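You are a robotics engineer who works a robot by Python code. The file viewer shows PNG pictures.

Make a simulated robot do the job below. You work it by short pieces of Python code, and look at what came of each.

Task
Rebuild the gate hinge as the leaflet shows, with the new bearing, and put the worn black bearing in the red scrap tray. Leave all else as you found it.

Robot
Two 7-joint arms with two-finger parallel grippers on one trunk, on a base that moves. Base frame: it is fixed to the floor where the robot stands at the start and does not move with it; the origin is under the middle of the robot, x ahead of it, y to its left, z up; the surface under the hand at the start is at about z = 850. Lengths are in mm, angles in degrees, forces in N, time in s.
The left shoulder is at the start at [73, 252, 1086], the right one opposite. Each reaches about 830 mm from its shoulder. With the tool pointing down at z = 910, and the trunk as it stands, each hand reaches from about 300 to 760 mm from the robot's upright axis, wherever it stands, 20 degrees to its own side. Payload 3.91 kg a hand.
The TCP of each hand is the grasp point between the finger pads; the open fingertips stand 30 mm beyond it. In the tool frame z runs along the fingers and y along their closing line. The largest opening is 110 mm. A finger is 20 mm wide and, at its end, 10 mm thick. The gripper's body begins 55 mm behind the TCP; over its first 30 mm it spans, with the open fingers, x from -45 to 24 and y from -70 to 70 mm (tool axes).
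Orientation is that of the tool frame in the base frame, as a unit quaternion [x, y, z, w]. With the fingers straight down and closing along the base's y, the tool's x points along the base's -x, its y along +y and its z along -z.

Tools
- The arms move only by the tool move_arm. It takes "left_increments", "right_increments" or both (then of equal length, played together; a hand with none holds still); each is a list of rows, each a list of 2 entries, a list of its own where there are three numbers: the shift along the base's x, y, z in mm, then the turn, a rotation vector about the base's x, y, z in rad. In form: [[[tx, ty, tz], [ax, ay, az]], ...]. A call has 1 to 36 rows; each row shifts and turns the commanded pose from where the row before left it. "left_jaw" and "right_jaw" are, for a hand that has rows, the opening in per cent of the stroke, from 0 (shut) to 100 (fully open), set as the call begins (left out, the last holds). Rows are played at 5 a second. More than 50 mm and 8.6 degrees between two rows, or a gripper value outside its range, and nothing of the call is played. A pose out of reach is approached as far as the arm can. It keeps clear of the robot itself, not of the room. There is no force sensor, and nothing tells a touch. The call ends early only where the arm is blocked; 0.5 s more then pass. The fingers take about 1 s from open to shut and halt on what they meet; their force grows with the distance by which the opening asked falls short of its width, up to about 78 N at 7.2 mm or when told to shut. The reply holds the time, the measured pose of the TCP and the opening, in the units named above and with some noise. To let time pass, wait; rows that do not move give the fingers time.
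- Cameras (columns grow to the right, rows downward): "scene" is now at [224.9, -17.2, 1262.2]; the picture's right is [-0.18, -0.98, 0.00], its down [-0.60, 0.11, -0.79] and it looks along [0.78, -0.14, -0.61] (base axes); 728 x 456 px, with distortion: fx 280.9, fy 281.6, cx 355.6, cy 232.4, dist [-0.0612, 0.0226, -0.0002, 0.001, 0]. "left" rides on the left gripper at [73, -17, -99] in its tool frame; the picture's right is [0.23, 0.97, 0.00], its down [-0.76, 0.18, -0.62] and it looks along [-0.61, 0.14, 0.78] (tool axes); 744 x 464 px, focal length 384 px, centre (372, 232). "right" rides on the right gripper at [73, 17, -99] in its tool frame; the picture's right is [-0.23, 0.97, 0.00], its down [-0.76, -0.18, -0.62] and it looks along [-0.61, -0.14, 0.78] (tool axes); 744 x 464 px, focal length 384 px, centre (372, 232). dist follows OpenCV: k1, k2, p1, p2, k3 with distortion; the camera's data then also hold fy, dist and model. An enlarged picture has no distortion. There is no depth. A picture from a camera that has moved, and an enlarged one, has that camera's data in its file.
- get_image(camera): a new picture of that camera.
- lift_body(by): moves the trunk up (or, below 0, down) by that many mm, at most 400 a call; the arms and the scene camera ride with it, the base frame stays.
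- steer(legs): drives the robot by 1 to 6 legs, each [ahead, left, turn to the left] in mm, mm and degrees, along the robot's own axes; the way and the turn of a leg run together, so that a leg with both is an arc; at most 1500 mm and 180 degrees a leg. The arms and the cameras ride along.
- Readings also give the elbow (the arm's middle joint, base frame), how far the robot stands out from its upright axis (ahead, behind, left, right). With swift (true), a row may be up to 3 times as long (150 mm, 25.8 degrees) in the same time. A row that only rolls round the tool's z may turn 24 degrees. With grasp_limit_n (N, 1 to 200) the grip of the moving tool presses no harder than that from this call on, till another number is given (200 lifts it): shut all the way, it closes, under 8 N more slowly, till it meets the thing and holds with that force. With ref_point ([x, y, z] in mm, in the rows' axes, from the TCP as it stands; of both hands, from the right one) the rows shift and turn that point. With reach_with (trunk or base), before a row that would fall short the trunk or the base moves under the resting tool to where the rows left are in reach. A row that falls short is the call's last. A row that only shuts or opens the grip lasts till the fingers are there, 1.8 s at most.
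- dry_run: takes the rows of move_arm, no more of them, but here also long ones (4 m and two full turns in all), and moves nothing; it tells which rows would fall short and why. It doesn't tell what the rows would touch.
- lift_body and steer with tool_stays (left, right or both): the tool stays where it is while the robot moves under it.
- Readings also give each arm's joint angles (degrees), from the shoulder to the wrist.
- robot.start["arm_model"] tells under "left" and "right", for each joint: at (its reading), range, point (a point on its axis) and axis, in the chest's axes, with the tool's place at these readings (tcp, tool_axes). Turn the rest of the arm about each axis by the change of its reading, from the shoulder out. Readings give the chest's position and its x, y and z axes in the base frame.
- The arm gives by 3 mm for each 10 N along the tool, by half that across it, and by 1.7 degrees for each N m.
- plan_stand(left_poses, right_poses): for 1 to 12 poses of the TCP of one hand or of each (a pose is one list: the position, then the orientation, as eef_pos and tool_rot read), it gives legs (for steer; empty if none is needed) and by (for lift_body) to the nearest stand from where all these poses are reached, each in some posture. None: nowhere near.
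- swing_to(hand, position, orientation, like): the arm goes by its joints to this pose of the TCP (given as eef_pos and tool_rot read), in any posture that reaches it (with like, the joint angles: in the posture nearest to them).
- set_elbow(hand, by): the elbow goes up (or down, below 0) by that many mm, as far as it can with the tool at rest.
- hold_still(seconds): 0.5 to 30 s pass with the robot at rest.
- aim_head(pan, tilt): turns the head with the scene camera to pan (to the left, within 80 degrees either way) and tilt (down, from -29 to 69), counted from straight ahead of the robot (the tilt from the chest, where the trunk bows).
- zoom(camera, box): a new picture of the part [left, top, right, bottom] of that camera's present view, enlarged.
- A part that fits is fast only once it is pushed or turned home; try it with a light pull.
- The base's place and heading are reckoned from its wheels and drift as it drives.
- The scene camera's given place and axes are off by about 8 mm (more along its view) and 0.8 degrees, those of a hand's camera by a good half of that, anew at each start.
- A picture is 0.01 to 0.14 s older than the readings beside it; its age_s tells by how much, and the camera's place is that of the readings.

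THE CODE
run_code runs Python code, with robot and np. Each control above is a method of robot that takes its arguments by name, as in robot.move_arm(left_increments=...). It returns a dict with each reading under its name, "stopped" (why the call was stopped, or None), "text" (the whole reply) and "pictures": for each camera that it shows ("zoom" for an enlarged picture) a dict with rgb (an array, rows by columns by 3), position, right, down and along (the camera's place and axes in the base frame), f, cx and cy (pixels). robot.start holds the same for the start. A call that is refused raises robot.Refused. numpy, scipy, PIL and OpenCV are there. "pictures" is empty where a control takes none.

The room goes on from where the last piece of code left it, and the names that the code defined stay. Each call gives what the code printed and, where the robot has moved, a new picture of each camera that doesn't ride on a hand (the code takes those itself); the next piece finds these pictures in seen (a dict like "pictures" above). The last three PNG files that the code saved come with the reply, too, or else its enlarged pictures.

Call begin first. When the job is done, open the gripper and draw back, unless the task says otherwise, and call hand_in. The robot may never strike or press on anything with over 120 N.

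Request:
begin()

```text
The code runs in /workdir/runs/start0.
time: 0.0
left_eef_pos: [431.2, -10.0, 1214.3]
left_tool_rot: [0.0, 1.0, 0.0, 0.0]
left_width: 109.9
left_joint angles: [150.9, 5.1, -72.6, 74.4, 116.2, -115.2, 80.0]
left_elbow: [360.2, 253.2, 1258.6]
right_eef_pos: [333.3, -370.6, 1151.0]
right_tool_rot: [0.0, 1.0, 0.0, 0.001]
right_width: 110.1
right_joint angles: [36.3, 119.6, 26.3, 117.8, 131.7, -100.7, 37.5]
right_elbow: [83.3, -536.8, 1261.5]
trunk travel left (down, up): [-350.0, 164.0]
robot x, y, heading: [-3.2, 1.0, 0.2]
stands out: [478.0, 306.0, 326.0, 615.0]
chest position: [56.3, 0.0, 1096.0]
chest axes: [[0.8595, 0.0, -0.5112], [0.0, 1.0, 0.0], [0.5112, 0.0, 0.8595]]
head pan, tilt: [-10.4, 37.9]
at 0 s; pictures: scene
```

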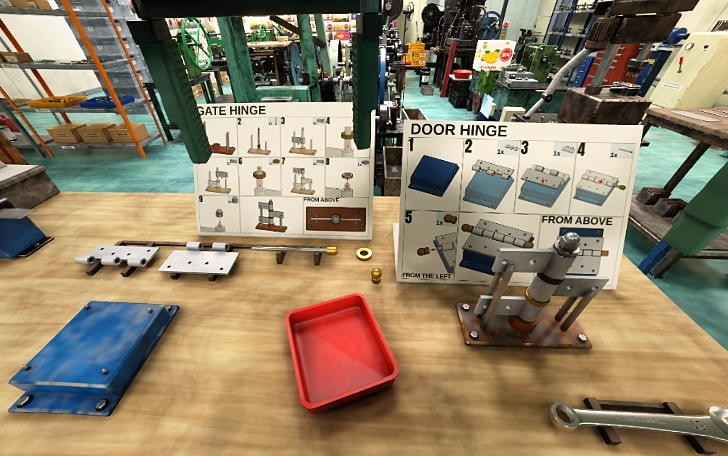

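```python
from PIL import Image
def save(p,name):
    Image.fromarray(p['rgb']).save(name)
r=robot.zoom(camera='scene',box=[185,95,385,245]); save(r['pictures']['zoom'],'a.png')
r=robot.zoom(camera='scene',box=[440,215,640,365]); save(r['pictures']['zoom'],'b.png')
print(r['pictures']['zoom']['rgb'].shape)
print(robot.start['arm_model'])
print(robot.start.keys())
```

```text
(453, 728, 3)
{'left': {'at': [150.86, 5.1, -72.57, 74.39, 116.19, -115.17, 79.95], 'range': [[-66.0, 170.0], [-23.0, 147.0], [-147.0, 147.0], [2.0, 144.0], [-164.0, 164.0], [-115.0, 115.0], [-172.0, 172.0]], 'point': [[20.0, 182.0, 0.0], [20.0, 252.0, 0.0], [68.4, 260.9, 86.9], [174.8, 253.1, 296.1], [182.6, 175.7, 363.3], [165.5, -10.5, 456.5], [193.6, -10.4, 409.2]], 'axis': [[0.0, -1.0, 0.0], [-0.8734, 0.0, 0.4869], [-0.485, -0.089, -0.87], [0.8463, -0.2984, -0.4413], [0.0817, 0.8913, -0.446], [-0.8458, -0.1747, -0.5041], [-0.5119, -0.0004, 0.8591]], 'slides': [False, False, False, False, False, False, False], 'tcp': [262.7, -10.4, 293.3], 'tool_axes': [[-0.8591, -0.0002, -0.5119], [-0.0003, 1.0, 0.0002], [0.5119, 0.0004, -0.8591]]}, 'right': {'at': [36.32, 119.62, 26.26, 117.8, 131.71, -100.69, 37.53], 'range': [[-66.0, 170.0], [-23.0, 147.0], [-147.0, 147.0], [2.0, 144.0], [-164.0, 164.0], [-115.0, 115.0], [-172.0, 172.0]], 'point': [[20.0, -182.0, 0.0], [20.0, -252.0, 0.0], [-9.2, -338.8, 39.8], [-62.6, -534.8, 157.8], [-6.9, -495.9, 235.0], [113.0, -370.8, 351.6], [141.2, -370.8, 304.3]], 'axis': [[0.0, -1.0, 0.0], [-0.8058, 0.0, -0.5922], [-0.2927, -0.8694, 0.3982], [-0.8182, 0.4432, 0.3662], [0.5743, 0.5989, 0.5582], [0.5234, -0.7928, 0.3121], [0.512, -0.0001, -0.859]], 'slides': [False, False, False, False, False, False, False], 'tcp': [210.3, -370.8, 188.4], 'tool_axes': [[-0.859, -0.0003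, -0.512], [-0.0002, 1.0, -0.0002], [0.512, -0.0001, -0.859]]}}
dict_keys(['stopped', 'text', 'time', 'left_eef_pos', 'left_tool_rot', 'left_width', 'left_joint angles', 'left_elbow', 'right_eef_pos', 'right_tool_rot', 'right_width', 'right_joint angles', 'right_elbow', 'trunk travel left (down, up)', 'robot x, y, heading', 'stands out', 'chest position', 'chest axes', 'head pan, tilt', 'pictures', 'arm_model'])
at 0 s; pictures: a.png, b.png
```

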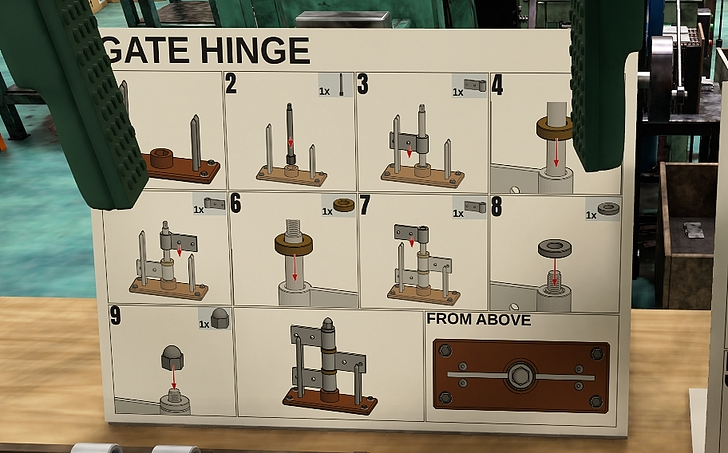

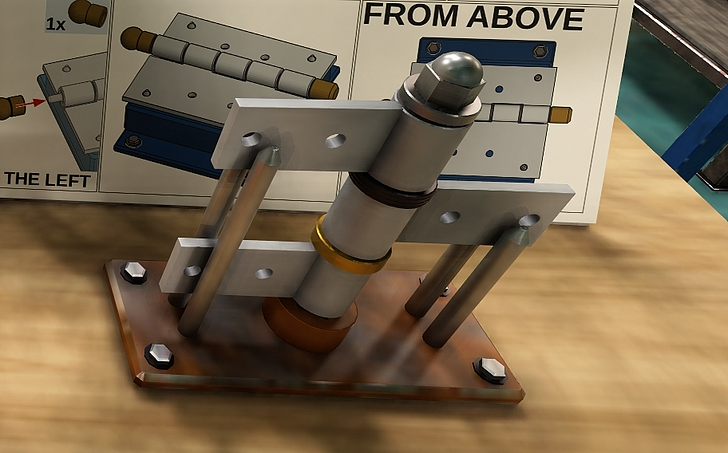

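```python
r=robot.zoom(camera='scene',box=[205,108,305,172]); save(r['pictures']['zoom'],'a.png')
r=robot.zoom(camera='scene',box=[275,108,385,175]); save(r['pictures']['zoom'],'b.png')
r=robot.zoom(camera='scene',box=[300,220,420,295]); save(r['pictures']['zoom'],'c.png')
```

```text
at 0 s; pictures: a.png, b.png, c.png
```

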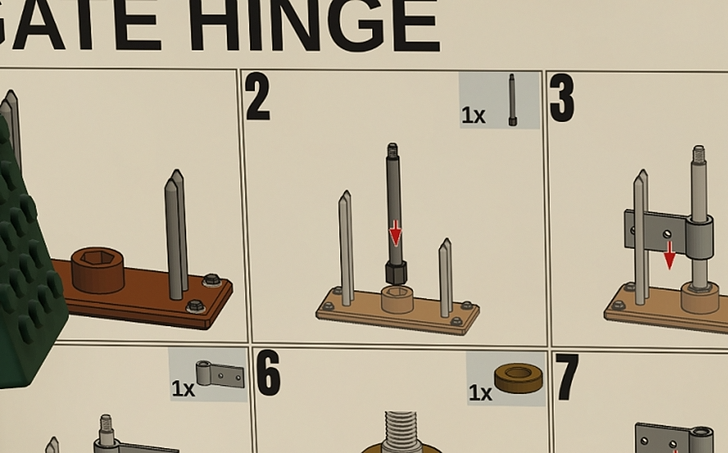

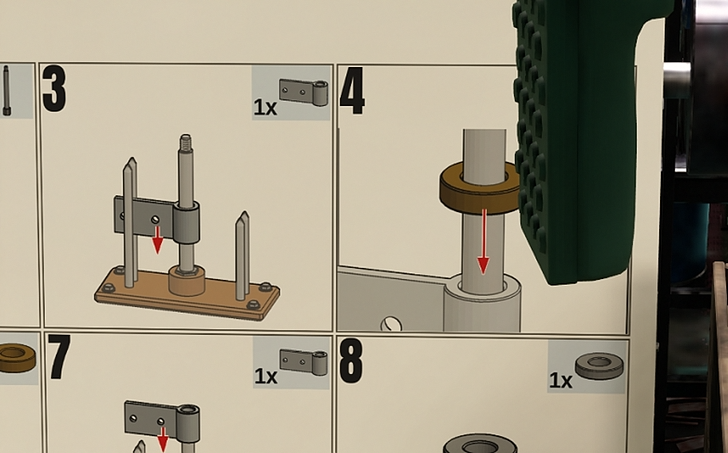

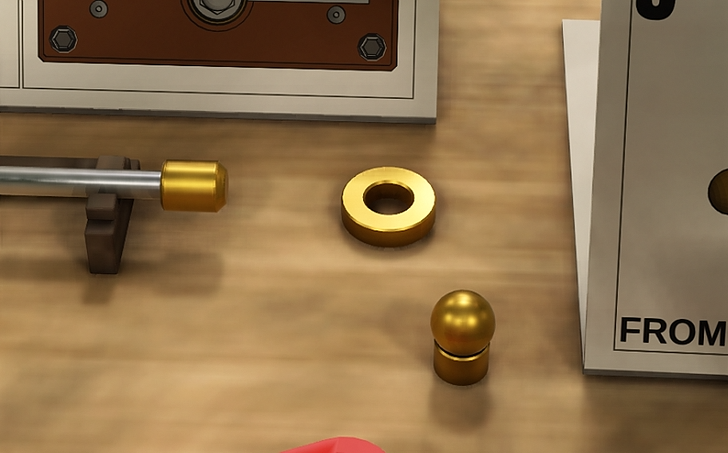

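```python
r=robot.zoom(camera='scene',box=[190,152,310,235]); save(r['pictures']['zoom'],'a.png')
r=robot.get_image(camera='left'); save(r['pictures']['left'],'b.png')
r=robot.get_image(camera='right'); save(r['pictures']['right'],'c.png')
print({k:v for k,v in r['pictures']['right'].items() if k!='rgb'})
```

```text
{'position': array([ 259.9, -354.3, 1249.1]), 'right': array([ 2.271e-01,  9.739e-01, -2.000e-04]), 'down': array([ 0.7619, -0.1775,  0.6229]), 'along': array([ 0.6066, -0.1416, -0.7823]), 'f': 383.8, 'cx': 372.0, 'cy': 232.0, 'age_s': 0.044}
at 0 s; pictures: a.png, b.png, c.png
```

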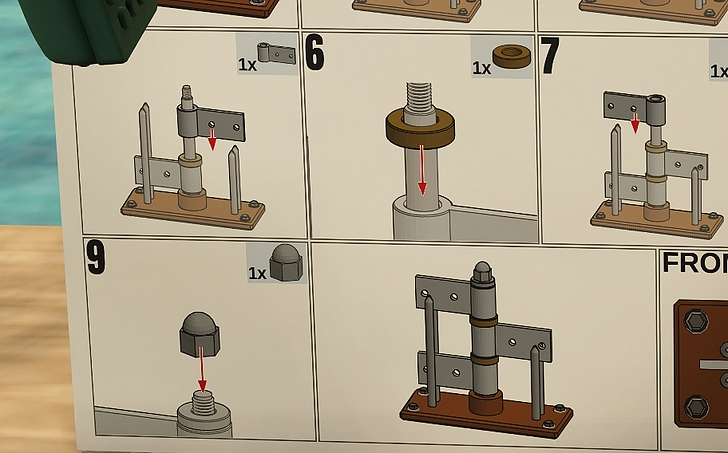

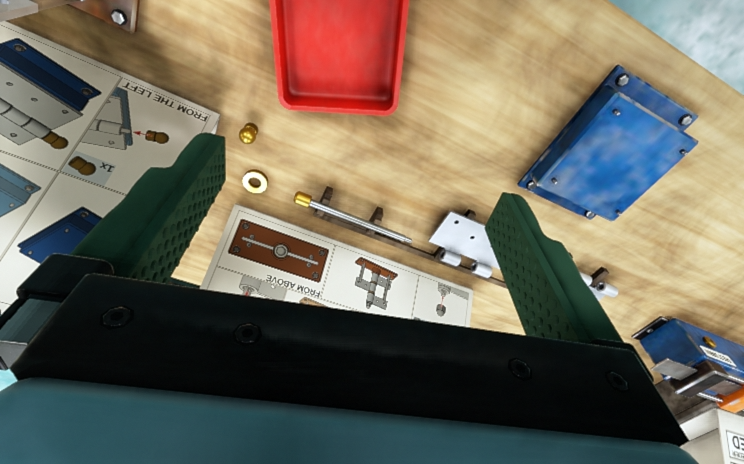

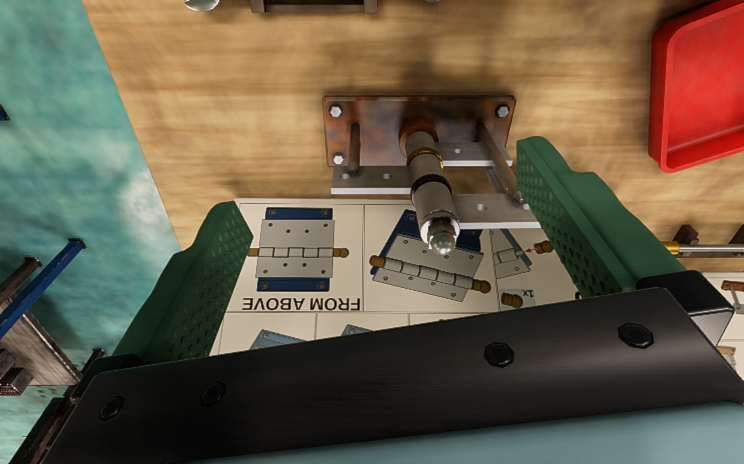

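```python
S0=robot.start['pictures']['scene']
print({k:v for k,v in S0.items() if k!='rgb'})
r=robot.aim_head(pan=-50,tilt=55); save(r['pictures']['scene'],'a.png'); S1=r['pictures']['scene']
r=robot.aim_head(pan=35,tilt=40); save(r['pictures']['scene'],'b.png'); S2=r['pictures']['scene']
r=robot.aim_head(pan=-30,tilt=45); S3=r['pictures']['scene']
print(r['text'])
```

```text
{'position': array([ 224.9,  -17.2, 1262.2]), 'right': array([-0.1812, -0.9834,  0.    ]), 'down': array([-0.6043,  0.1114, -0.7889]), 'along': array([ 0.7759, -0.143 , -0.6145]), 'f': 280.9, 'cx': 355.6, 'cy': 232.4, 'fy': 281.6, 'dist': array([-0.0612,  0.0226, -0.0002,  0.001 ,  0.    ]), 'model': 'radial', 'age_s': 0.038}
Traceback (most recent call last):
  File "code4", line 3, in <module>
    r=robot.aim_head(pan=-50,tilt=55); save(r['pictures']['scene'],'a.png'); S1=r['pictures']['scene']
                                            ~~~~~~~~~~~~~^^^^^^^^^
KeyError: 'scene'
at 1 s; pictures: scene
```

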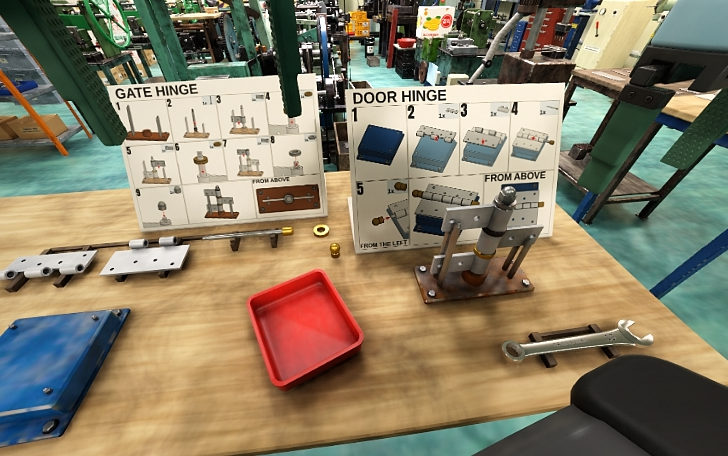

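```python
print(r['text'])
S1=seen['scene']
print({k:v for k,v in S1.items() if k!='rgb'})
r=robot.zoom(camera='scene',box=[485,290,665,400]); save(r['pictures']['zoom'],'a.png')
r=robot.zoom(camera='scene',box=[400,175,580,310]); save(r['pictures']['zoom'],'b.png')
r=robot.zoom(camera='scene',box=[105,80,335,230]); save(r['pictures']['zoom'],'c.png')
```

```text
time: 1.1
left_eef_pos: [431.2, -10.0, 1214.3]
left_tool_rot: [0.0, 1.0, 0.0, 0.0]
left_width: 109.9
left_joint angles: [150.9, 5.1, -72.6, 74.4, 116.2, -115.2, 80.0]
left_elbow: [360.2, 253.2, 1258.6]
right_eef_pos: [333.3, -370.6, 1151.0]
right_tool_rot: [0.0, 1.0, 0.0, 0.001]
right_width: 110.1
right_joint angles: [36.3, 119.6, 26.3, 117.8, 131.7, -100.7, 37.5]
right_elbow: [83.3, -536.8, 1261.5]
trunk travel left (down, up): [-350.0, 164.0]
robot x, y, heading: [-3.2, 1.0, 0.2]
stands out: [478.0, 306.0, 326.0, 615.0]
chest position: [56.3, 0.0, 1096.0]
chest axes: [[0.8595, 0.0, -0.5112], [0.0, 1.0, 0.0], [0.5112, 0.0, 0.8595]]
head pan, tilt: [-20.3, 42.3]
cut short: leg 1
{'position': array([ 217.3,  -31.6, 1255.1]), 'right': array([-0.3468, -0.938 ,  0.    ]), 'down': array([-0.631 ,  0.2333, -0.7399]), 'along': array([ 0.694 , -0.2566, -0.6727]), 'f': 280.9, 'cx': 355.6, 'cy': 232.4, 'fy': 281.6, 'dist': array([-0.0612,  0.0226, -0.0002,  0.001 ,  0.    ]), 'model': 'radial', 'age_s': 0.022}
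at 1 s; pictures: a.png, b.png, c.png
```

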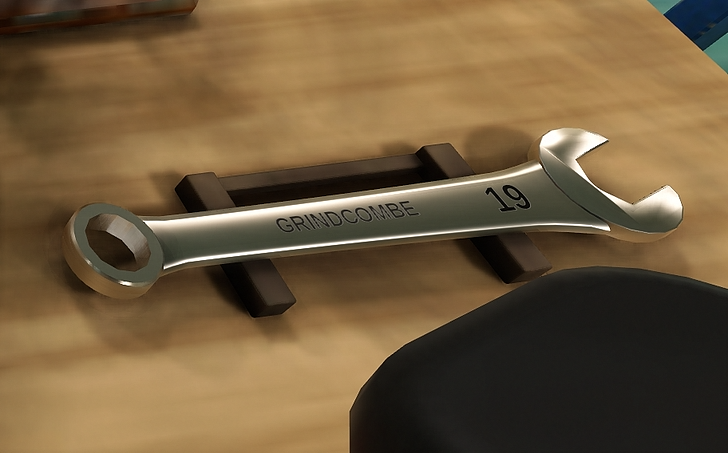

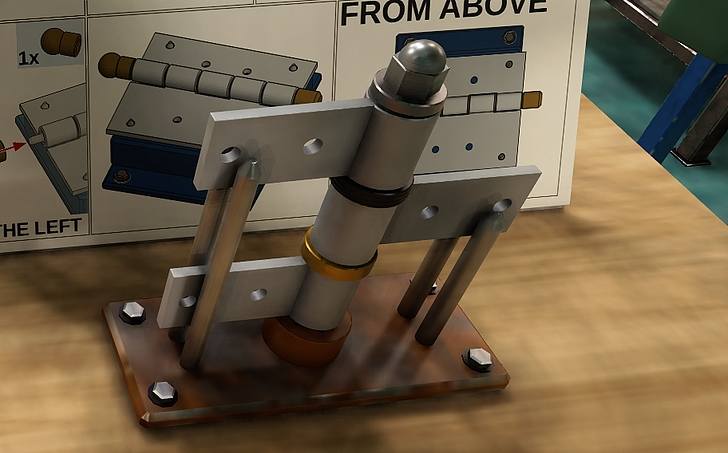

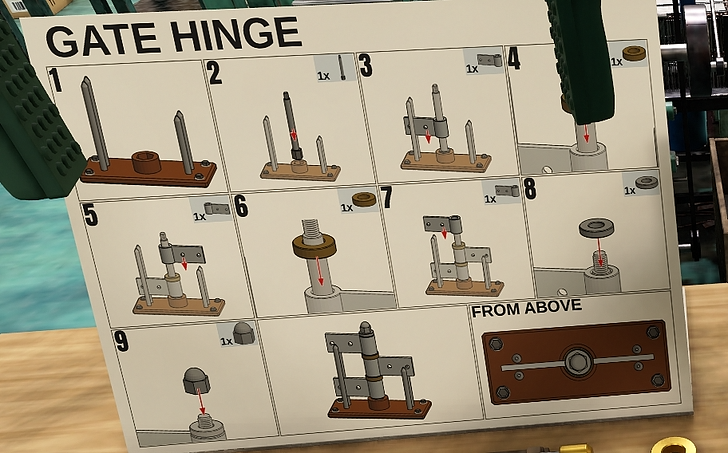

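```python
import cv2, time
from scipy.spatial.transform import Rotation as Rot
np.set_printoptions(precision=2,suppress=True,linewidth=160)
def ray(p,u,v):
    fx=p['f']; fy=p.get('fy',fx)
    if 'dist' in p and p['dist'] is not None and np.any(p['dist']):
        K=np.array([[fx,0,p['cx']],[0,fy,p['cy']],[0,0,1.]])
        x,y=cv2.undistortPoints(np.array([[[u,v]]],float),K,np.array(p['dist'],float))[0,0]
    else:
        x=(u-p['cx'])/fx;y=(v-p['cy'])/fy
    d=np.array(p['along'])+x*np.array(p['right'])+y*np.array(p['down'])
    return np.array(p['position'],float),d/np.linalg.norm(d)
def onz(p,u,v,z):
    o,d=ray(p,u,v); return o+d*(z-o[2])/d[2]
def proj(p,X):
    X=np.atleast_2d(X)-p['position']
    z=X@p['along']; x=X@p['right']/z; y=X@p['down']/z
    if 'dist' in p and p['dist'] is not None and np.any(p['dist']):
        k1,k2,p1,p2,k3=p['dist']; r2=x*x+y*y; k=1+k1*r2+k2*r2*r2+k3*r2**3
        x,y=x*k+2*p1*x*y+p2*(r2+2*x*x), y*k+p1*(r2+2*y*y)+2*p2*x*y
    return np.squeeze(np.stack([p['cx']+p['f']*x,p['cy']+p.get('fy',p['f'])*y],-1))
def tri(obs):
    A=np.zeros((3,3));b=np.zeros(3);R=[]
    for p,u,v in obs:
        o,d=ray(p,u,v);M=np.eye(3)-np.outer(d,d);A+=M;b+=M@o;R.append((o,M))
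    X=np.linalg.solve(A,b)
    return X,[round(float(np.linalg.norm(M@(X-o))),2) for o,M in R]
R0=robot.get_image(camera='right')['pictures']['right']
L0=robot.get_image(camera='left')['pictures']['left']
print('nut dome',tri([(S0,571,240),(S1,508,192),(R0,442,243)]))
print('bolt FL',tri([(S0,474,333),(S1,431,292),(R0,502,110)]))
print('bolt FR',tri([(S0,582,337),(S1,526,281),(R0,336,110)]))
print('ring',tri([(S0,364,252),(S1,321,229),(L0,255,182)]))
print('knob',tri([(S0,376,273),(S1,335,247),(L0,249,130)]))
for n,(u,v) in dict(wr_ring=(513,350),wr_open=(638,333),tray1=(247,300),tray2=(324,268),tray3=(363,342),tray4=(278,388)).items():
    print(n,onz(S1,u,v,870))
for n,(u,v) in dict(leafL=(357,253),leafR=(551,236),gateL=(143,232),gateR=(328,216),edge1=(200,456),edge2=(560,410),edge3=(728,345),edge4=(555,205)).items():
    print(n,onz(S1,u,v,850))
print('leaflet top L',tri([(S0,404,119),(S1,346,86)]))
```

```text
nut dome (array([ 447.37, -345.56, 1034.75]), [1.63, 1.38, 0.26])
bolt FL (array([ 441.28, -254.72,  852.69]), [1.09, 1.65, 2.69])
bolt FR (array([ 398.46, -424.85,  856.7 ]), [0.96, 1.55, 1.15])
ring (array([ 659.33, -117.75,  862.06]), [2.31, 1.22, 3.12])
knob (array([ 572.7 , -122.44,  887.21]), [3.03, 0.1, 2.98])
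wr_ring [ 304.79 -302.08  870.  ]
wr_open [ 256.63 -498.78  870.  ]
tray1 [522.8   44.15 870.  ]
tray2 [545.49 -92.54 870.  ]
tray3 [ 391.99 -107.46  870.  ]
tray4 [371.13  17.98 870.  ]
leafL [ 577.4 -167.7  850. ]
leafR [ 477.72 -578.55  850.  ]
gateL [799.76 255.43 850.  ]
gateR [ 709.48 -146.09  850.  ]
edge1 [334.66 119.38 850.  ]
edge2 [ 223.84 -315.67  850.  ]
edge3 [ 201.3  -627.79  850.  ]
edge4 [ 558.6  -682.39  850.  ]
leaflet top L (array([ 717.04, -197.12, 1117.9 ]), [2.01, 2.01])
at 1 s; pictures: none, as the robot has not moved
```

```python
import datetime
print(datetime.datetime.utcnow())
def st():
    return robot.hold_still(seconds=0.5)
for i in range(4):
    r=robot.get_image(camera='right')
    print({k:v for k,v in r.items() if k in('right_eef_pos','right_tool_rot','time')}, r['pictures']['right']['position'],r['pictures']['right']['along'].tolist())
print(r['text'])
print(r.keys())
r=robot.dry_run(right_increments=[[[60,30,-40],[0,0,0]]])
print(r['text'])
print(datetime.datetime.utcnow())
```

```text
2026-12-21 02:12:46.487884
{} [ 259.9 -354.3 1249.1] [0.6066, -0.1415, -0.7823]
{} [ 259.9 -354.3 1249.1] [0.6066, -0.1415, -0.7823]
{} [ 259.9 -354.3 1249.1] [0.6066, -0.1415, -0.7823]
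{} [ 259.9 -354.3 1249.1] [0.6066, -0.1415, -0.7823]
taken
dict_keys(['stopped', 'text', 'taken', 'pictures'])
every row is in reach
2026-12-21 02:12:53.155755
at 1 s; pictures: scene
```

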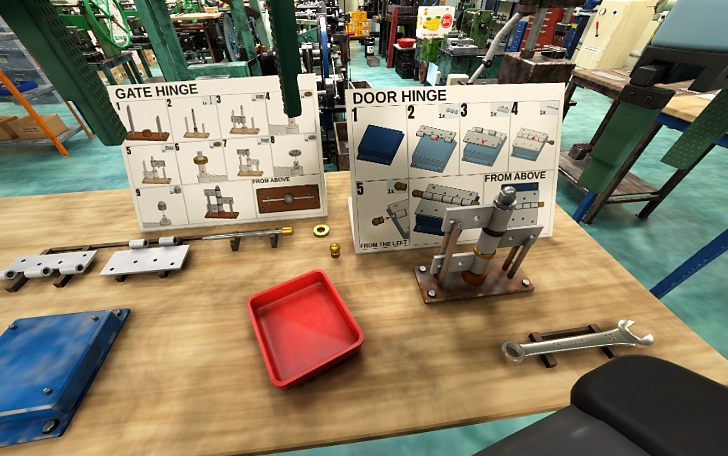

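```python
RD=Rot.from_quat([0,1,0,0])
def down(yaw,tilt=0,roll=0):
    # yaw about base z; tilt>0: fingers point forward (along hand's heading)
    return Rot.from_euler('z',yaw,degrees=True)*Rot.from_euler('y',-tilt,degrees=True)*Rot.from_euler('x',roll,degrees=True)*RD
LAST=robot.hold_still(seconds=0.5)
def meas(h,r=None):
    r=r or LAST
    return np.array(r[h+'_eef_pos'],float),Rot.from_quat(r[h+'_tool_rot'])
CMD={h:meas(h) for h in('left','right')}
CMD['right']=(CMD['right'][0],down(0)); CMD['left']=(CMD['left'][0],down(0))
def rows_to(p0,R0_,p,R,step=40,rstep=8,n=None):
    dp=np.array(p,float)-p0; rv=(R*R0_.inv()).as_rotvec()
    if n is None: n=max(1,int(np.ceil(max(np.linalg.norm(dp)/step,np.degrees(np.linalg.norm(rv))/rstep)-1e-9)))
    return [[(dp/n).tolist(),(rv/n).tolist()] for _ in range(n)]
def ypr(R):
    e=(R*RD.inv()).as_euler('ZYX',degrees=True); return np.array([e[0],-e[1],e[2]])
def show(h):
    p,R=meas(h); c,C=CMD[h]
    print(h,'t',LAST['time'],'pos',p,'ypr',ypr(R),'w',LAST[h+'_width'],'| err',p-c,np.degrees((R*C.inv()).as_rotvec()),'| j',LAST[h+'_joint angles'])
def play(h,rows,jaw=None,quiet=False,**kw):
    global LAST
    for i in range(0,len(rows),36):
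        a={h+'_increments':rows[i:i+36]}
        if jaw is not None: a[h+'_jaw']=jaw
        LAST=robot.move_arm(**a,**kw)
        p,R=CMD[h]
        for t,w in rows[i:i+36]:
            p=p+np.array(t);R=Rot.from_rotvec(w)*R
        CMD[h]=(p,R)
        if LAST['stopped'] or 'short' in LAST['text'] or 'block' in LAST['text']:
            print('STOPPED',LAST['stopped'],LAST['text'].split('\n')[-2:]); show(h); CMD[h]=meas(h); return False
    if not quiet: show(h)
    return True
def goto(h,p=None,R=None,step=40,rstep=8,jaw=None,n=None,**kw):
    p0,R0_=CMD[h]
    if p is None:p=p0
    if R is None:R=R0_
    return play(h,rows_to(p0,R0_,p,R,step,rstep,n),jaw,**kw)
def rel(h,d,**kw):
    return goto(h,CMD[h][0]+np.array(d,float),**kw)
Z=[[0,0,0],[0,0,0]]
def grip(h,jaw,n=1,**kw):
    return play(h,[Z]*n,jaw,**kw)
def wait(s=0.5):
    global LAST
    LAST=robot.hold_still(seconds=s); return LAST
def snap(h,name=None,box=None):
    if box is None: p=robot.get_image(camera=h)['pictures'][h]
    else: p=robot.zoom(camera=h,box=box)['pictures']['zoom']
    p=dict(p)
    if h!='scene': p['tcp']=meas(h); p['hand']=h
    if name: save(p,name)
    return p
CAL=[]
goto('right',[380,-345,1150],down(0)); wait(); show('right'); print(LAST['text'])
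CAL.append(snap('right','a.png'))
goto('right',[380,-345,1150],down(30)); wait(); CAL.append(snap('right','b.png'))
goto('right',[380,-345,1150],down(-30)); wait(); CAL.append(snap('right','c.png'))
```

```text
right t 2.5 pos [ 380.6 -343.5 1149.4] ypr [ 0.   -0.   -0.11] w 110.1 | err [ 0.6  1.5 -0.6] [-0.11  0.    0.  ] | j [25.2, 128.2, 30.3, 111.9, 133.5, -93.5, 35.6]
right t 3.0 pos [ 380.4 -343.8 1149.2] ypr [0.   0.11 0.  ] w 110.1 | err [ 0.4  1.2 -0.8] [ 0.   -0.11  0.  ] | j [25.4, 128.0, 30.2, 112.0, 133.4, -93.4, 35.7]
time: 3.0
left_eef_pos: [431.2, -10.0, 1214.3]
left_tool_rot: [0.0, 1.0, 0.0, 0.0]
left_width: 109.9
left_joint angles: [150.9, 5.1, -72.6, 74.4, 116.2, -115.2, 80.0]
left_elbow: [360.2, 253.2, 1258.6]
right_eef_pos: [380.4, -343.8, 1149.2]
right_tool_rot: [0.0, 1.0, 0.0, 0.001]
right_width: 110.1
right_joint angles: [25.4, 128.0, 30.2, 112.0, 133.4, -93.4, 35.7]
right_elbow: [118.4, -503.9, 1300.1]
trunk travel left (down, up): [-350.0, 164.0]
robot x, y, heading: [-3.2, 1.0, 0.2]
stands out: [478.0, 306.0, 326.0, 586.0]
chest position: [56.3, 0.0, 1096.0]
chest axes: [[0.8595, 0.0, -0.5111], [0.0, 1.0, 0.0], [0.5111, 0.0, 0.8595]]
head pan, tilt: [-20.3, 42.3]
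right t 4.1 pos [ 380.2 -344.2 1149.7] ypr [30.16  0.11 -0.03] w 110.1 | err [ 0.2  0.8 -0.3] [ 0.03 -0.11  0.16] | j [21.8, 124.5, 36.2, 112.0, 131.0, -96.8, 8.4]
right t 6.6 pos [ 379.7 -344.3 1149.9] ypr [-30.13  -0.     0.  ] w 110.1 | err [-0.3  0.7 -0.1] [ 0.    0.   -0.13] | j [29.2, 132.5, 23.5, 112.0, 136.6, -89.8, 61.9]
at 7 s; pictures: scene, a.png, b.png, c.png
```

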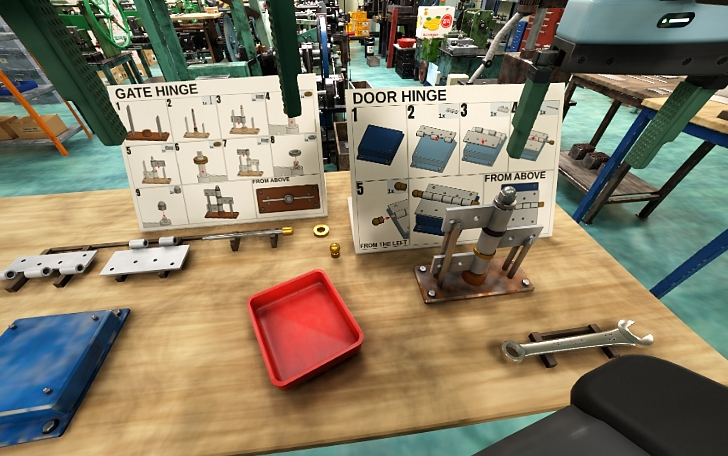

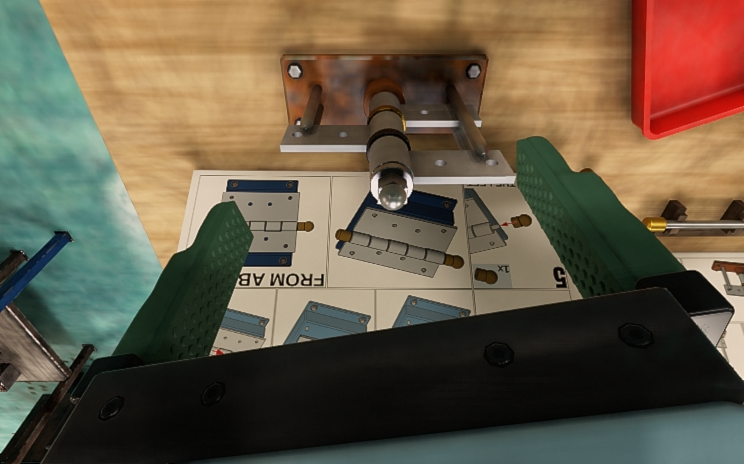

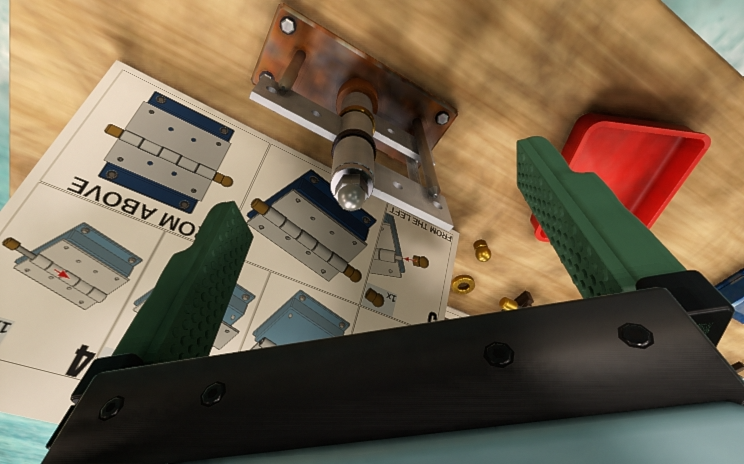

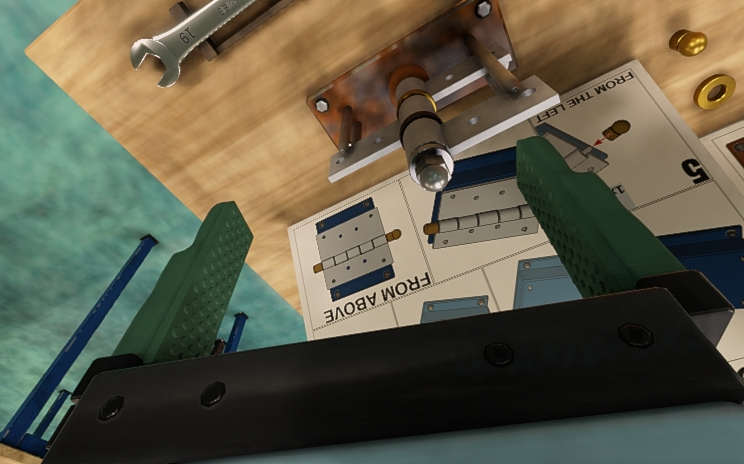

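```python
poses=[([400,-400,1130],down(-60)),([420,-300,1120],down(-20,-15)),([400,-300,1120],down(-14,15)),([340,-330,1100],down(-14,0)),([400,-360,1120],down(20,0,15)),([420,-380,1120],down(60,0,0)),([440,-380,1120],down(95,0,0)),([400,-330,1120],down(10,-10,-15)),([430,-345,1100],down(0,0,0))]
p0,R0_=CMD['right']; rows=[]
for p,R in poses:
    rows+=rows_to(p0,R0_,p,R,n=1); p0,R0_=np.array(p,float),R
print(robot.dry_run(right_increments=rows)['text'])
```

```text
every row is in reach
at 7 s; pictures: scene
```

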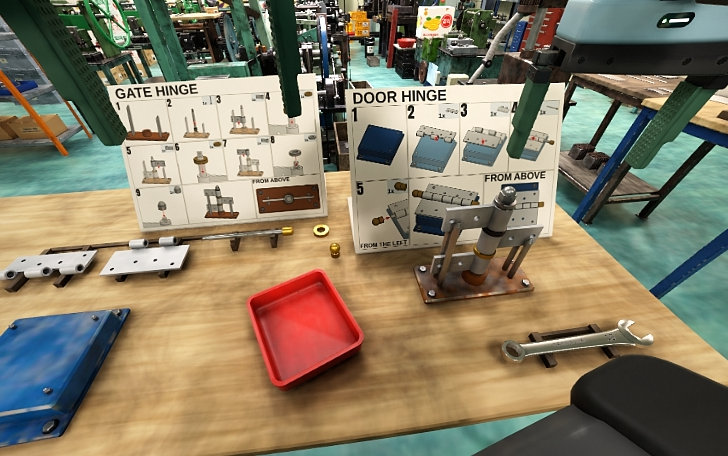

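```python
for p,R in poses:
    if not goto('right',p,R): break
    wait(0.7); CAL.append(snap('right'))
def sheet(ps,name,cols=3,s=0.5):
    ims=[cv2.resize(p['rgb'] if isinstance(p,dict) else p,None,fx=s,fy=s,interpolation=cv2.INTER_AREA) for p in ps]
    while len(ims)%cols: ims.append(np.zeros_like(ims[0]))
    Image.fromarray(np.vstack([np.hstack(ims[i:i+cols]) for i in range(0,len(ims),cols)])).save(name)
sheet(CAL[3:],'a.png',3,0.6)
save(CAL[-1],'b.png')
```

```text
right t 8.3 pos [ 400.4 -401.3 1130.7] ypr [-60.16   0.11  -0.2 ] w 110.1 | err [ 0.4 -1.3  0.7] [-0.2   0.11 -0.16] | j [30.3, 133.0, 12.4, 107.3, 134.1, -86.8, 81.1]
right t 10.6 pos [ 420.9 -299.5 1119.8] ypr [-20.13 -15.13  -0.24] w 110.1 | err [ 0.9  0.5 -0.2] [-0.17  0.2  -0.07] | j [6.1, 135.7, 37.6, 101.0, 142.8, -95.1, 54.5]
right t 12.5 pos [ 397.9 -300.1 1120.3] ypr [-14.04  15.15   0.13] w 110.1 | err [-2.1 -0.1  0.3] [ 0.08 -0.18 -0.  ] | j [22.3, 128.2, 36.3, 123.9, 120.9, -79.7, 63.7]
right t 14.0 pos [ 339.2 -330.  1100.8] ypr [-14.14   0.21   0.14] w 110.1 | err [-0.8  0.   0.8] [ 0.09 -0.24 -0.14] | j [27.3, 119.3, 31.0, 126.1, 129.0, -91.6, 60.0]
right t 16.1 pos [ 400.9 -361.5 1119.8] ypr [20.2   0.09 14.93] w 110.1 | err [ 0.9 -1.5 -0.2] [-0.04 -0.11  0.2 ] | j [13.5, 117.0, 37.8, 105.7, 134.9, -96.0, 12.7]
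right t 18.4 pos [ 417.6 -380.  1119.1] ypr [59.85  0.1  -0.06] w 110.1 | err [-2.4 -0.  -0.9] [ 0.06 -0.1  -0.16] | j [9.5, 118.8, 44.0, 106.9, 121.6, -99.3, -24.3]
right t 20.5 pos [ 441.3 -379.1 1118.9] ypr [94.94  0.09  0.24] w 110.1 | err [ 1.3  0.9 -1.1] [ 0.07  0.25 -0.06] | j [3.4, 120.5, 48.3, 102.3, 120.5, -99.6, -60.7]
right t 23.9 pos [ 399.6 -330.2 1119. ] ypr [ 10.21  -9.82 -14.99] w 110.1 | err [-0.4 -0.2 -1. ] [ 0.04 -0.17  0.2 ] | j [12.1, 137.4, 36.3, 111.6, 126.7, -97.9, 29.9]
right t 25.6 pos [ 430.1 -344.8 1100.4] ypr [0.11 0.   0.23] w 110.1 | err [0.1 0.2 0.4] [ 0.23 -0.    0.11] | j [12.0, 127.6, 34.0, 109.0, 126.9, -87.5, 35.4]
at 26 s; pictures: scene, a.png, b.png
```

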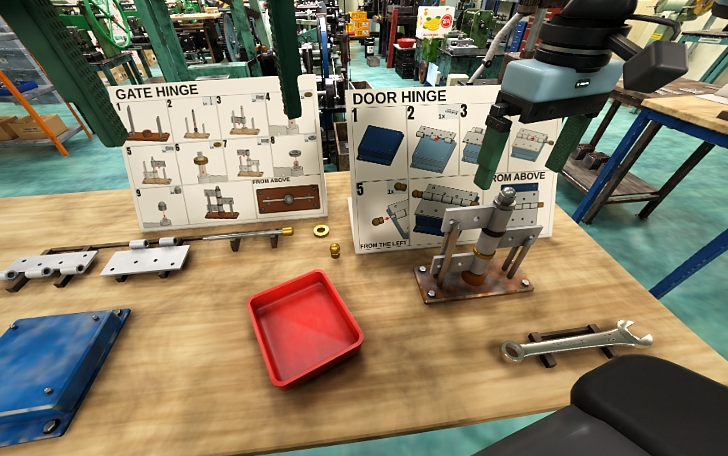

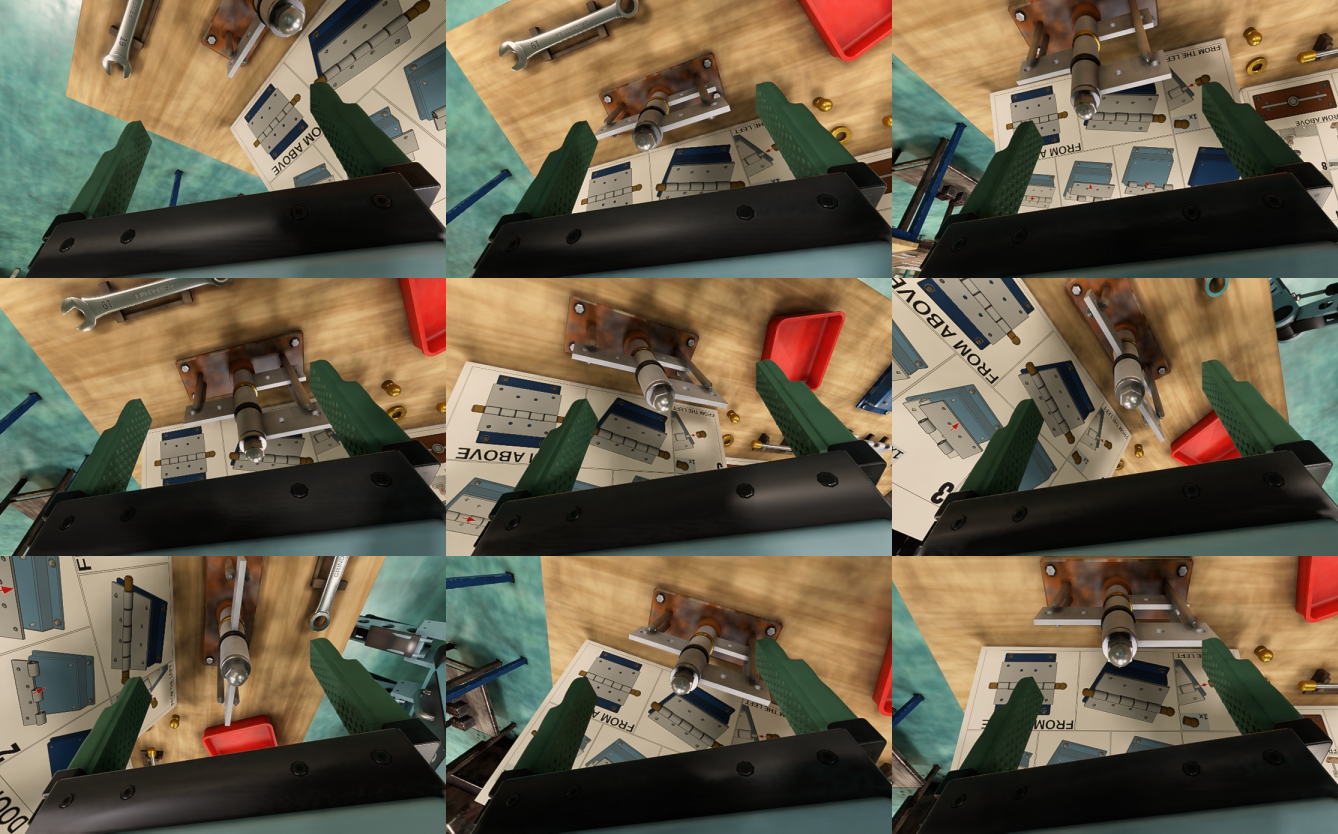

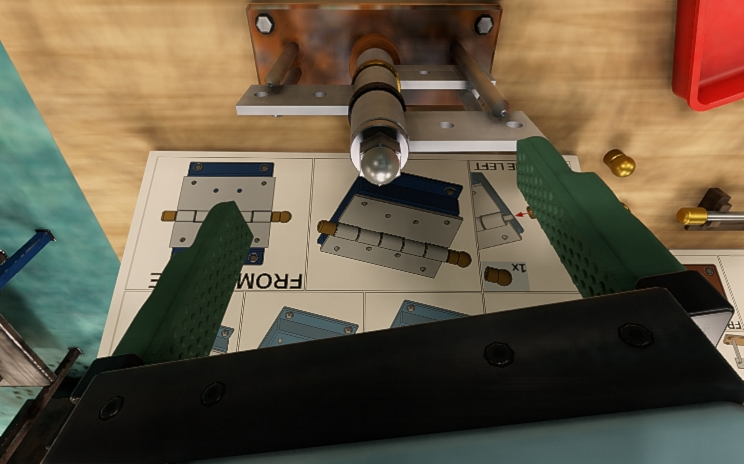

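```python
from scipy.optimize import least_squares
sift=cv2.SIFT_create(contrastThreshold=0.015)
def gmask(h):
    m=np.full((464,744),255,np.uint8)
    if h=='right':
        cv2.fillPoly(m,[np.array([[0,464],[40,440],[90,345],[165,245],[215,190],[260,200],[255,260],[220,348],[570,290],[510,190],[510,130],[560,130],[690,260],[744,280],[744,464]])],0)
    else:
        cv2.fillPoly(m,[np.array([[0,464],[0,280],[54,250],[184,128],[234,128],[234,190],[180,285],[520,330],[480,240],[490,185],[530,185],[590,250],[660,345],[704,440],[744,464]])],0)
    return m
def camR(p): return np.array([p['right'],p['down'],p['along']]).T
def feats(p):
    g=cv2.cvtColor(p['rgb'],cv2.COLOR_RGB2GRAY)
    g2=cv2.resize(g,None,fx=2,fy=2,interpolation=cv2.INTER_CUBIC); m=cv2.resize(gmask(p['hand']),None,fx=2,fy=2)
    k,d=cv2.SIFT_create(contrastThreshold=0.02,enable_precise_upscale=True).detectAndCompute(g2,m)
    return (np.array([x.pt for x in k])+0.5)/2-0.5,d
def matches(P):
    F=[feats(p) for p in P]; out=[]
    bf=cv2.BFMatcher()
    for i in range(len(P)):
        for j in range(i+1,len(P)):
            mm=bf.knnMatch(F[i][1],F[j][1],k=2)
            for a,b in mm:
                if a.distance<0.7*b.distance: out.append((i,j,a.queryIdx,a.trainIdx,*F[i][0][a.queryIdx],*F[j][0][a.trainIdx]))
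    return np.array(out)
def epi(x,P,M,per=None):
    dR=Rot.from_rotvec(x[3:6]*0.01).as_matrix(); f=P[0]['f']*(1+x[6]*0.01)
    Rs=[];Cs=[]
    for k,p in enumerate(P):
        R=camR(p); U,_,V=np.linalg.svd(R); R=U@V
        Cs.append(p['position']+R@x[:3]); Rs.append(R@dR)
    Rs=np.array(Rs);Cs=np.array(Cs)
    i=M[:,0].astype(int);j=M[:,1].astype(int)
    def rr(uv,k):
        d=np.c_[(uv[:,0]-372+0.5)/f,(uv[:,1]-232+0.5)/f,np.ones(len(uv))]
        return np.einsum('nij,nj->ni',Rs[k],d)
    a=rr(M[:,4:6],i);b=rr(M[:,6:8],j);t=Cs[j]-Cs[i]
    e=np.einsum('ni,ni->n',np.cross(t,a),b)
    la=np.einsum('nji,nj->ni',Rs[j],np.cross(t,a)); lb=np.einsum('nji,nj->ni',Rs[i],np.cross(t,b))
    return f*e/np.sqrt((la[:,:2]**2).sum(1)+(lb[:,:2]**2).sum(1))
M=matches(CAL); print(len(M))
x=np.zeros(7); e=epi(x,CAL,M); print(np.percentile(abs(e),[25,50,75,90]))
M1=M[abs(e)<15]
for sc in(2,0.7,0.3):
    s=least_squares(epi,x,args=(CAL,M1),loss='cauchy',f_scale=sc); x=s.x
    e=epi(x,CAL,M1); print(x,np.percentile(abs(e),[25,50,75,90]))
```

```text
13018
[ 0.74  2.25 19.94 78.22]
[-1.71 -5.39 -7.71  0.55  0.25  0.53  0.66] [0.25 0.56 1.06 3.52]
[-1.84 -5.67 -7.88  0.49  0.27  0.56  0.72] [0.25 0.56 1.06 3.51]
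[-1.83 -5.43 -7.57  0.53  0.26  0.57  0.61] [0.24 0.56 1.06 3.48]
at 26 s; pictures: none, as the robot has not moved
```

```python
def epi2(x,P,M,prior=True,sp=0.3,sr=0.05):
    n=len(P)
    dR=Rot.from_rotvec(x[3:6]*0.01).as_matrix(); f=P[0]['f']*(1+x[6]*0.01); k1=x[7]*0.01
    Rs=[];Cs=[]; y=x[8:].reshape(n,6)
    for k,p in enumerate(P):
        R=camR(p); U,_,V=np.linalg.svd(R); R=U@V
        Cs.append(p['position']+R@x[:3]+y[k,:3]); Rs.append(Rot.from_rotvec(np.radians(y[k,3:])).as_matrix()@R@dR)
    Rs=np.array(Rs);Cs=np.array(Cs)
    i=M[:,0].astype(int);j=M[:,1].astype(int)
    def rr(uv,k):
        q=np.c_[(uv[:,0]-372+0.5)/f,(uv[:,1]-232+0.5)/f]; q=q*(1-k1*(q**2).sum(1))[:,None]
        return np.einsum('nij,nj->ni',Rs[k],np.c_[q,np.ones(len(uv))])
    a=rr(M[:,4:6],i);b=rr(M[:,6:8],j);t=Cs[j]-Cs[i]
    e=np.einsum('ni,ni->n',np.cross(t,a),b)
    la=np.einsum('nji,nj->ni',Rs[j],np.cross(t,a)); lb=np.einsum('nji,nj->ni',Rs[i],np.cross(t,b))
    e=f*e/np.sqrt((la[:,:2]**2).sum(1)+(lb[:,:2]**2).sum(1))
    if not prior: return e
    c=0.3
    e=np.sign(e)*c*np.sqrt(np.log1p((e/c)**2))/0.4
    return np.r_[e,(y[:,:3]/sp).ravel(),(y[:,3:]/sr).ravel()]
M2=M1[abs(e)<4]
x2=np.r_[x,0,np.zeros(6*len(CAL))]
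s=least_squares(epi2,x2,args=(CAL,M2),max_nfev=30); x2=s.x
print(x2[:8]); print(x2[8:].reshape(-1,6)); print(np.percentile(abs(epi2(x2,CAL,M2,False)),[25,50,75,90]))
C=np.linalg.inv(s.jac.T@s.jac); print(np.sqrt(np.diag(C))[:8])
```

```text
[-1.82 -4.1  -5.48  0.93  0.36  0.62  0.12  0.06]
[[ 0.05 -0.24  0.24 -0.02 -0.04 -0.02]
 [ 1.11 -0.14 -0.19 -0.1  -0.    0.12]
 [-0.14 -0.22  0.01 -0.   -0.03  0.03]
 [ 0.17 -0.22 -0.28 -0.02 -0.02  0.05]
 [-0.19  0.5   0.41  0.04  0.02 -0.04]
 [ 0.1  -0.41 -0.48 -0.05 -0.02 -0.04]
 [-0.24  0.18 -0.2   0.11  0.08 -0.04]
 [-0.28 -0.2   0.5   0.03 -0.02 -0.04]
 [-0.36  0.56 -0.06  0.05  0.06  0.01]
 [ 0.01 -0.31  0.54  0.04 -0.03 -0.04]
 [ 0.32  0.36  0.23 -0.05 -0.06 -0.01]
 [-0.56  0.15 -0.71  0.01  0.08  0.01]]
[0.06 0.14 0.3  0.7 ]
[0.21 0.4  0.65 0.05 0.09 0.11 0.1  0.06]
at 26 s; pictures: none, as the robot has not moved
```

```python
def f_(z): return epi2(np.r_[z[:6],0,0,z[6:]],CAL,M2,sp=0.4)
s=least_squares(f_,np.r_[x2[:6],x2[8:]],max_nfev=20); print(s.x[:6])
HC={'right':s.x[:6].copy(),'left':np.zeros(6)}; PV=s.x[6:].reshape(-1,6)
def cal(p,pv=None):
    if p.get('cal'): return p
    q=dict(p); x=HC[p['hand']]
    R=camR(p); U,_,V=np.linalg.svd(R); R=U@V
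    q['position']=p['position']+R@x[:3]; R=R@Rot.from_rotvec(x[3:6]*0.01).as_matrix()
    if pv is not None:
        q['position']=q['position']+pv[:3]; R=Rot.from_rotvec(np.radians(pv[3:])).as_matrix()@R
    q['right'],q['down'],q['along']=R.T; q['cx']=p['cx']-0.5; q['cy']=p['cy']-0.5; q['cal']=True
    return q
CC=[cal(p,v) for p,v in zip(CAL,PV)]
def zsnap(h,X,half=60,name=None):
    p=cal(snap(h)); u,v=proj(p,np.array(X,float))
    hw=half*744/464
    u=np.clip(u,hw,744-hw);v=np.clip(v,half,464-half)
    return cal(snap(h,name,[int(u-hw),int(v-half),int(u+hw),int(v+half)]))
z1=zsnap('right',[447,-345,1010],60,'a.png'); print({k:v for k,v in z1.items() if k!='rgb'},z1['rgb'].shape)
goto('right',[400,-335,1075],down(-14,25)); wait(0.7)
z2=zsnap('right',[447,-345,1000],80,'b.png'); snap('right','c.png')
```

```text
[-1.85 -4.01 -5.34  0.92  0.37  0.63]
{'position': array([ 351.38, -329.65, 1200.77]), 'right': array([0.23, 0.97, 0.01]), 'down': array([ 0.77, -0.18,  0.62]), 'along': array([ 0.6 , -0.13, -0.79]), 'f': 1483.9, 'cx': 340.6, 'cy': 529.2, 'age_s': 0.021, 'tcp': (array([ 430. , -345.1, 1100.3]), Rotation.from_matrix(array([[-1., -0.,  0.],
                            [-0.,  1.,  0.],
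                            [-0.,  0., -1.]]))), 'hand': 'right', 'cal': True} (464, 744, 3)
right t 27.4 pos [ 399.5 -336.4 1076.3] ypr [-14.16  25.26   0.11] w 110.1 | err [-0.5 -1.4  1.3] [ 0.03 -0.27 -0.11] | j [27.6, 118.0, 27.3, 134.7, 102.4, -75.6, 68.9]
at 28 s; pictures: scene, a.png, b.png, c.png
```

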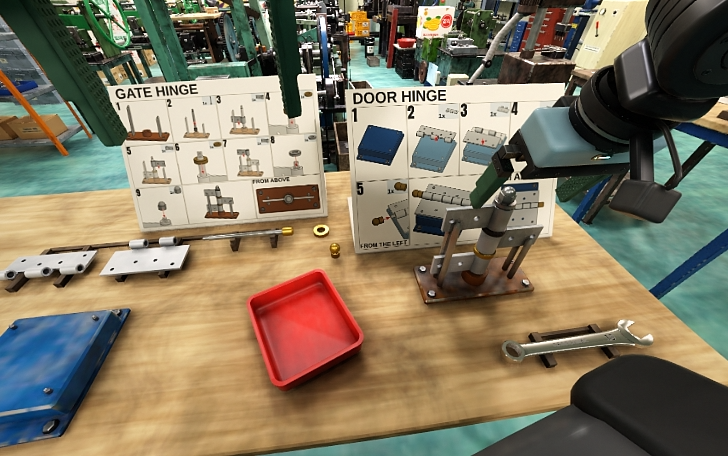

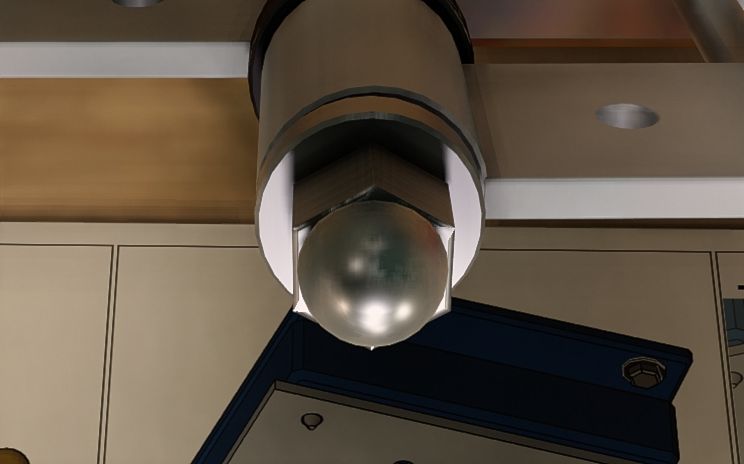

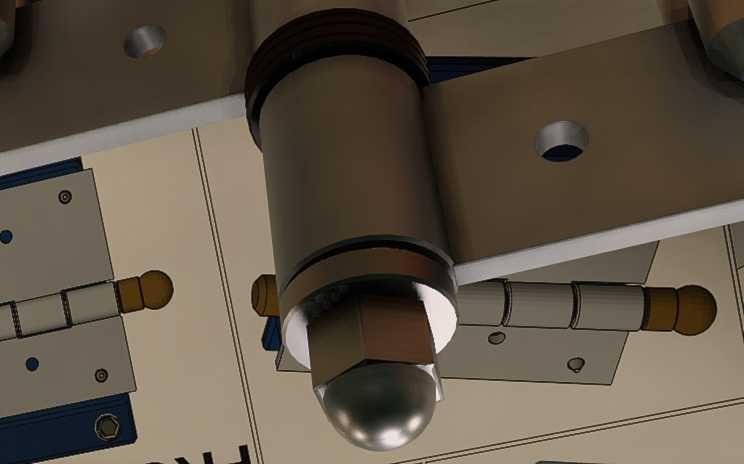

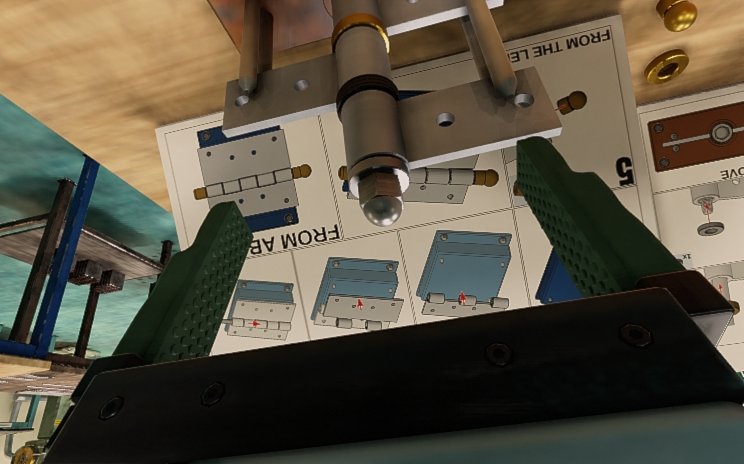

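```python
D,e=tri([(z1,373,274),(z2,380,397)]); print('dome',D,e, 75*np.linalg.norm(D-z1['position'])/z1['f'],55*np.linalg.norm(D-z2['position'])/z2['f'])
print('hex near top',tri([(z1,374,186),(z2,364,361)]))
print('hex near bot',tri([(z1,374,146),(z2,356,297)]))
print('hex right top',tri([(z1,453,226),(z2,435,363)]))
print('hex left top',tri([(z1,294,227),(z2,313,386)]))
print('leaf hole',tri([(z1,628,116),(z2,562,141)]))
def crop(p,X,half=30,s=5):
    u,v=proj(p,X); A=np.array([[s,0,half*s-u*s],[0,s,half*s-v*s]])
    return cv2.warpAffine(p['rgb'],A,(2*half*s,2*half*s),flags=cv2.INTER_CUBIC)
ims=[]
for p in CC:
    im=crop(p,D); r=9*p['f']/np.linalg.norm(D-p['position'])*5
    cv2.circle(im,(150,150),int(r),(255,0,0),1); ims.append(im)
sheet(ims,'a.png',4,1)
```

```text
dome [ 436.52 -344.18 1040.68] [0.21, 0.21] 9.193469403972214 8.812587539730158
hex near top (array([ 425.24, -341.67, 1040.89]), [0.29, 0.29])
hex near bot (array([ 425.6 , -341.57, 1028.82]), [0.45, 0.45])
hex right top (array([ 432.86, -333.39, 1040.24]), [0.05, 0.05])
hex left top (array([ 428.71, -352.09, 1039.73]), [0.25, 0.25])
leaf hole (array([ 442.02, -307.43, 1000.29]), [0.2, 0.2])
at 28 s; pictures: a.png
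```

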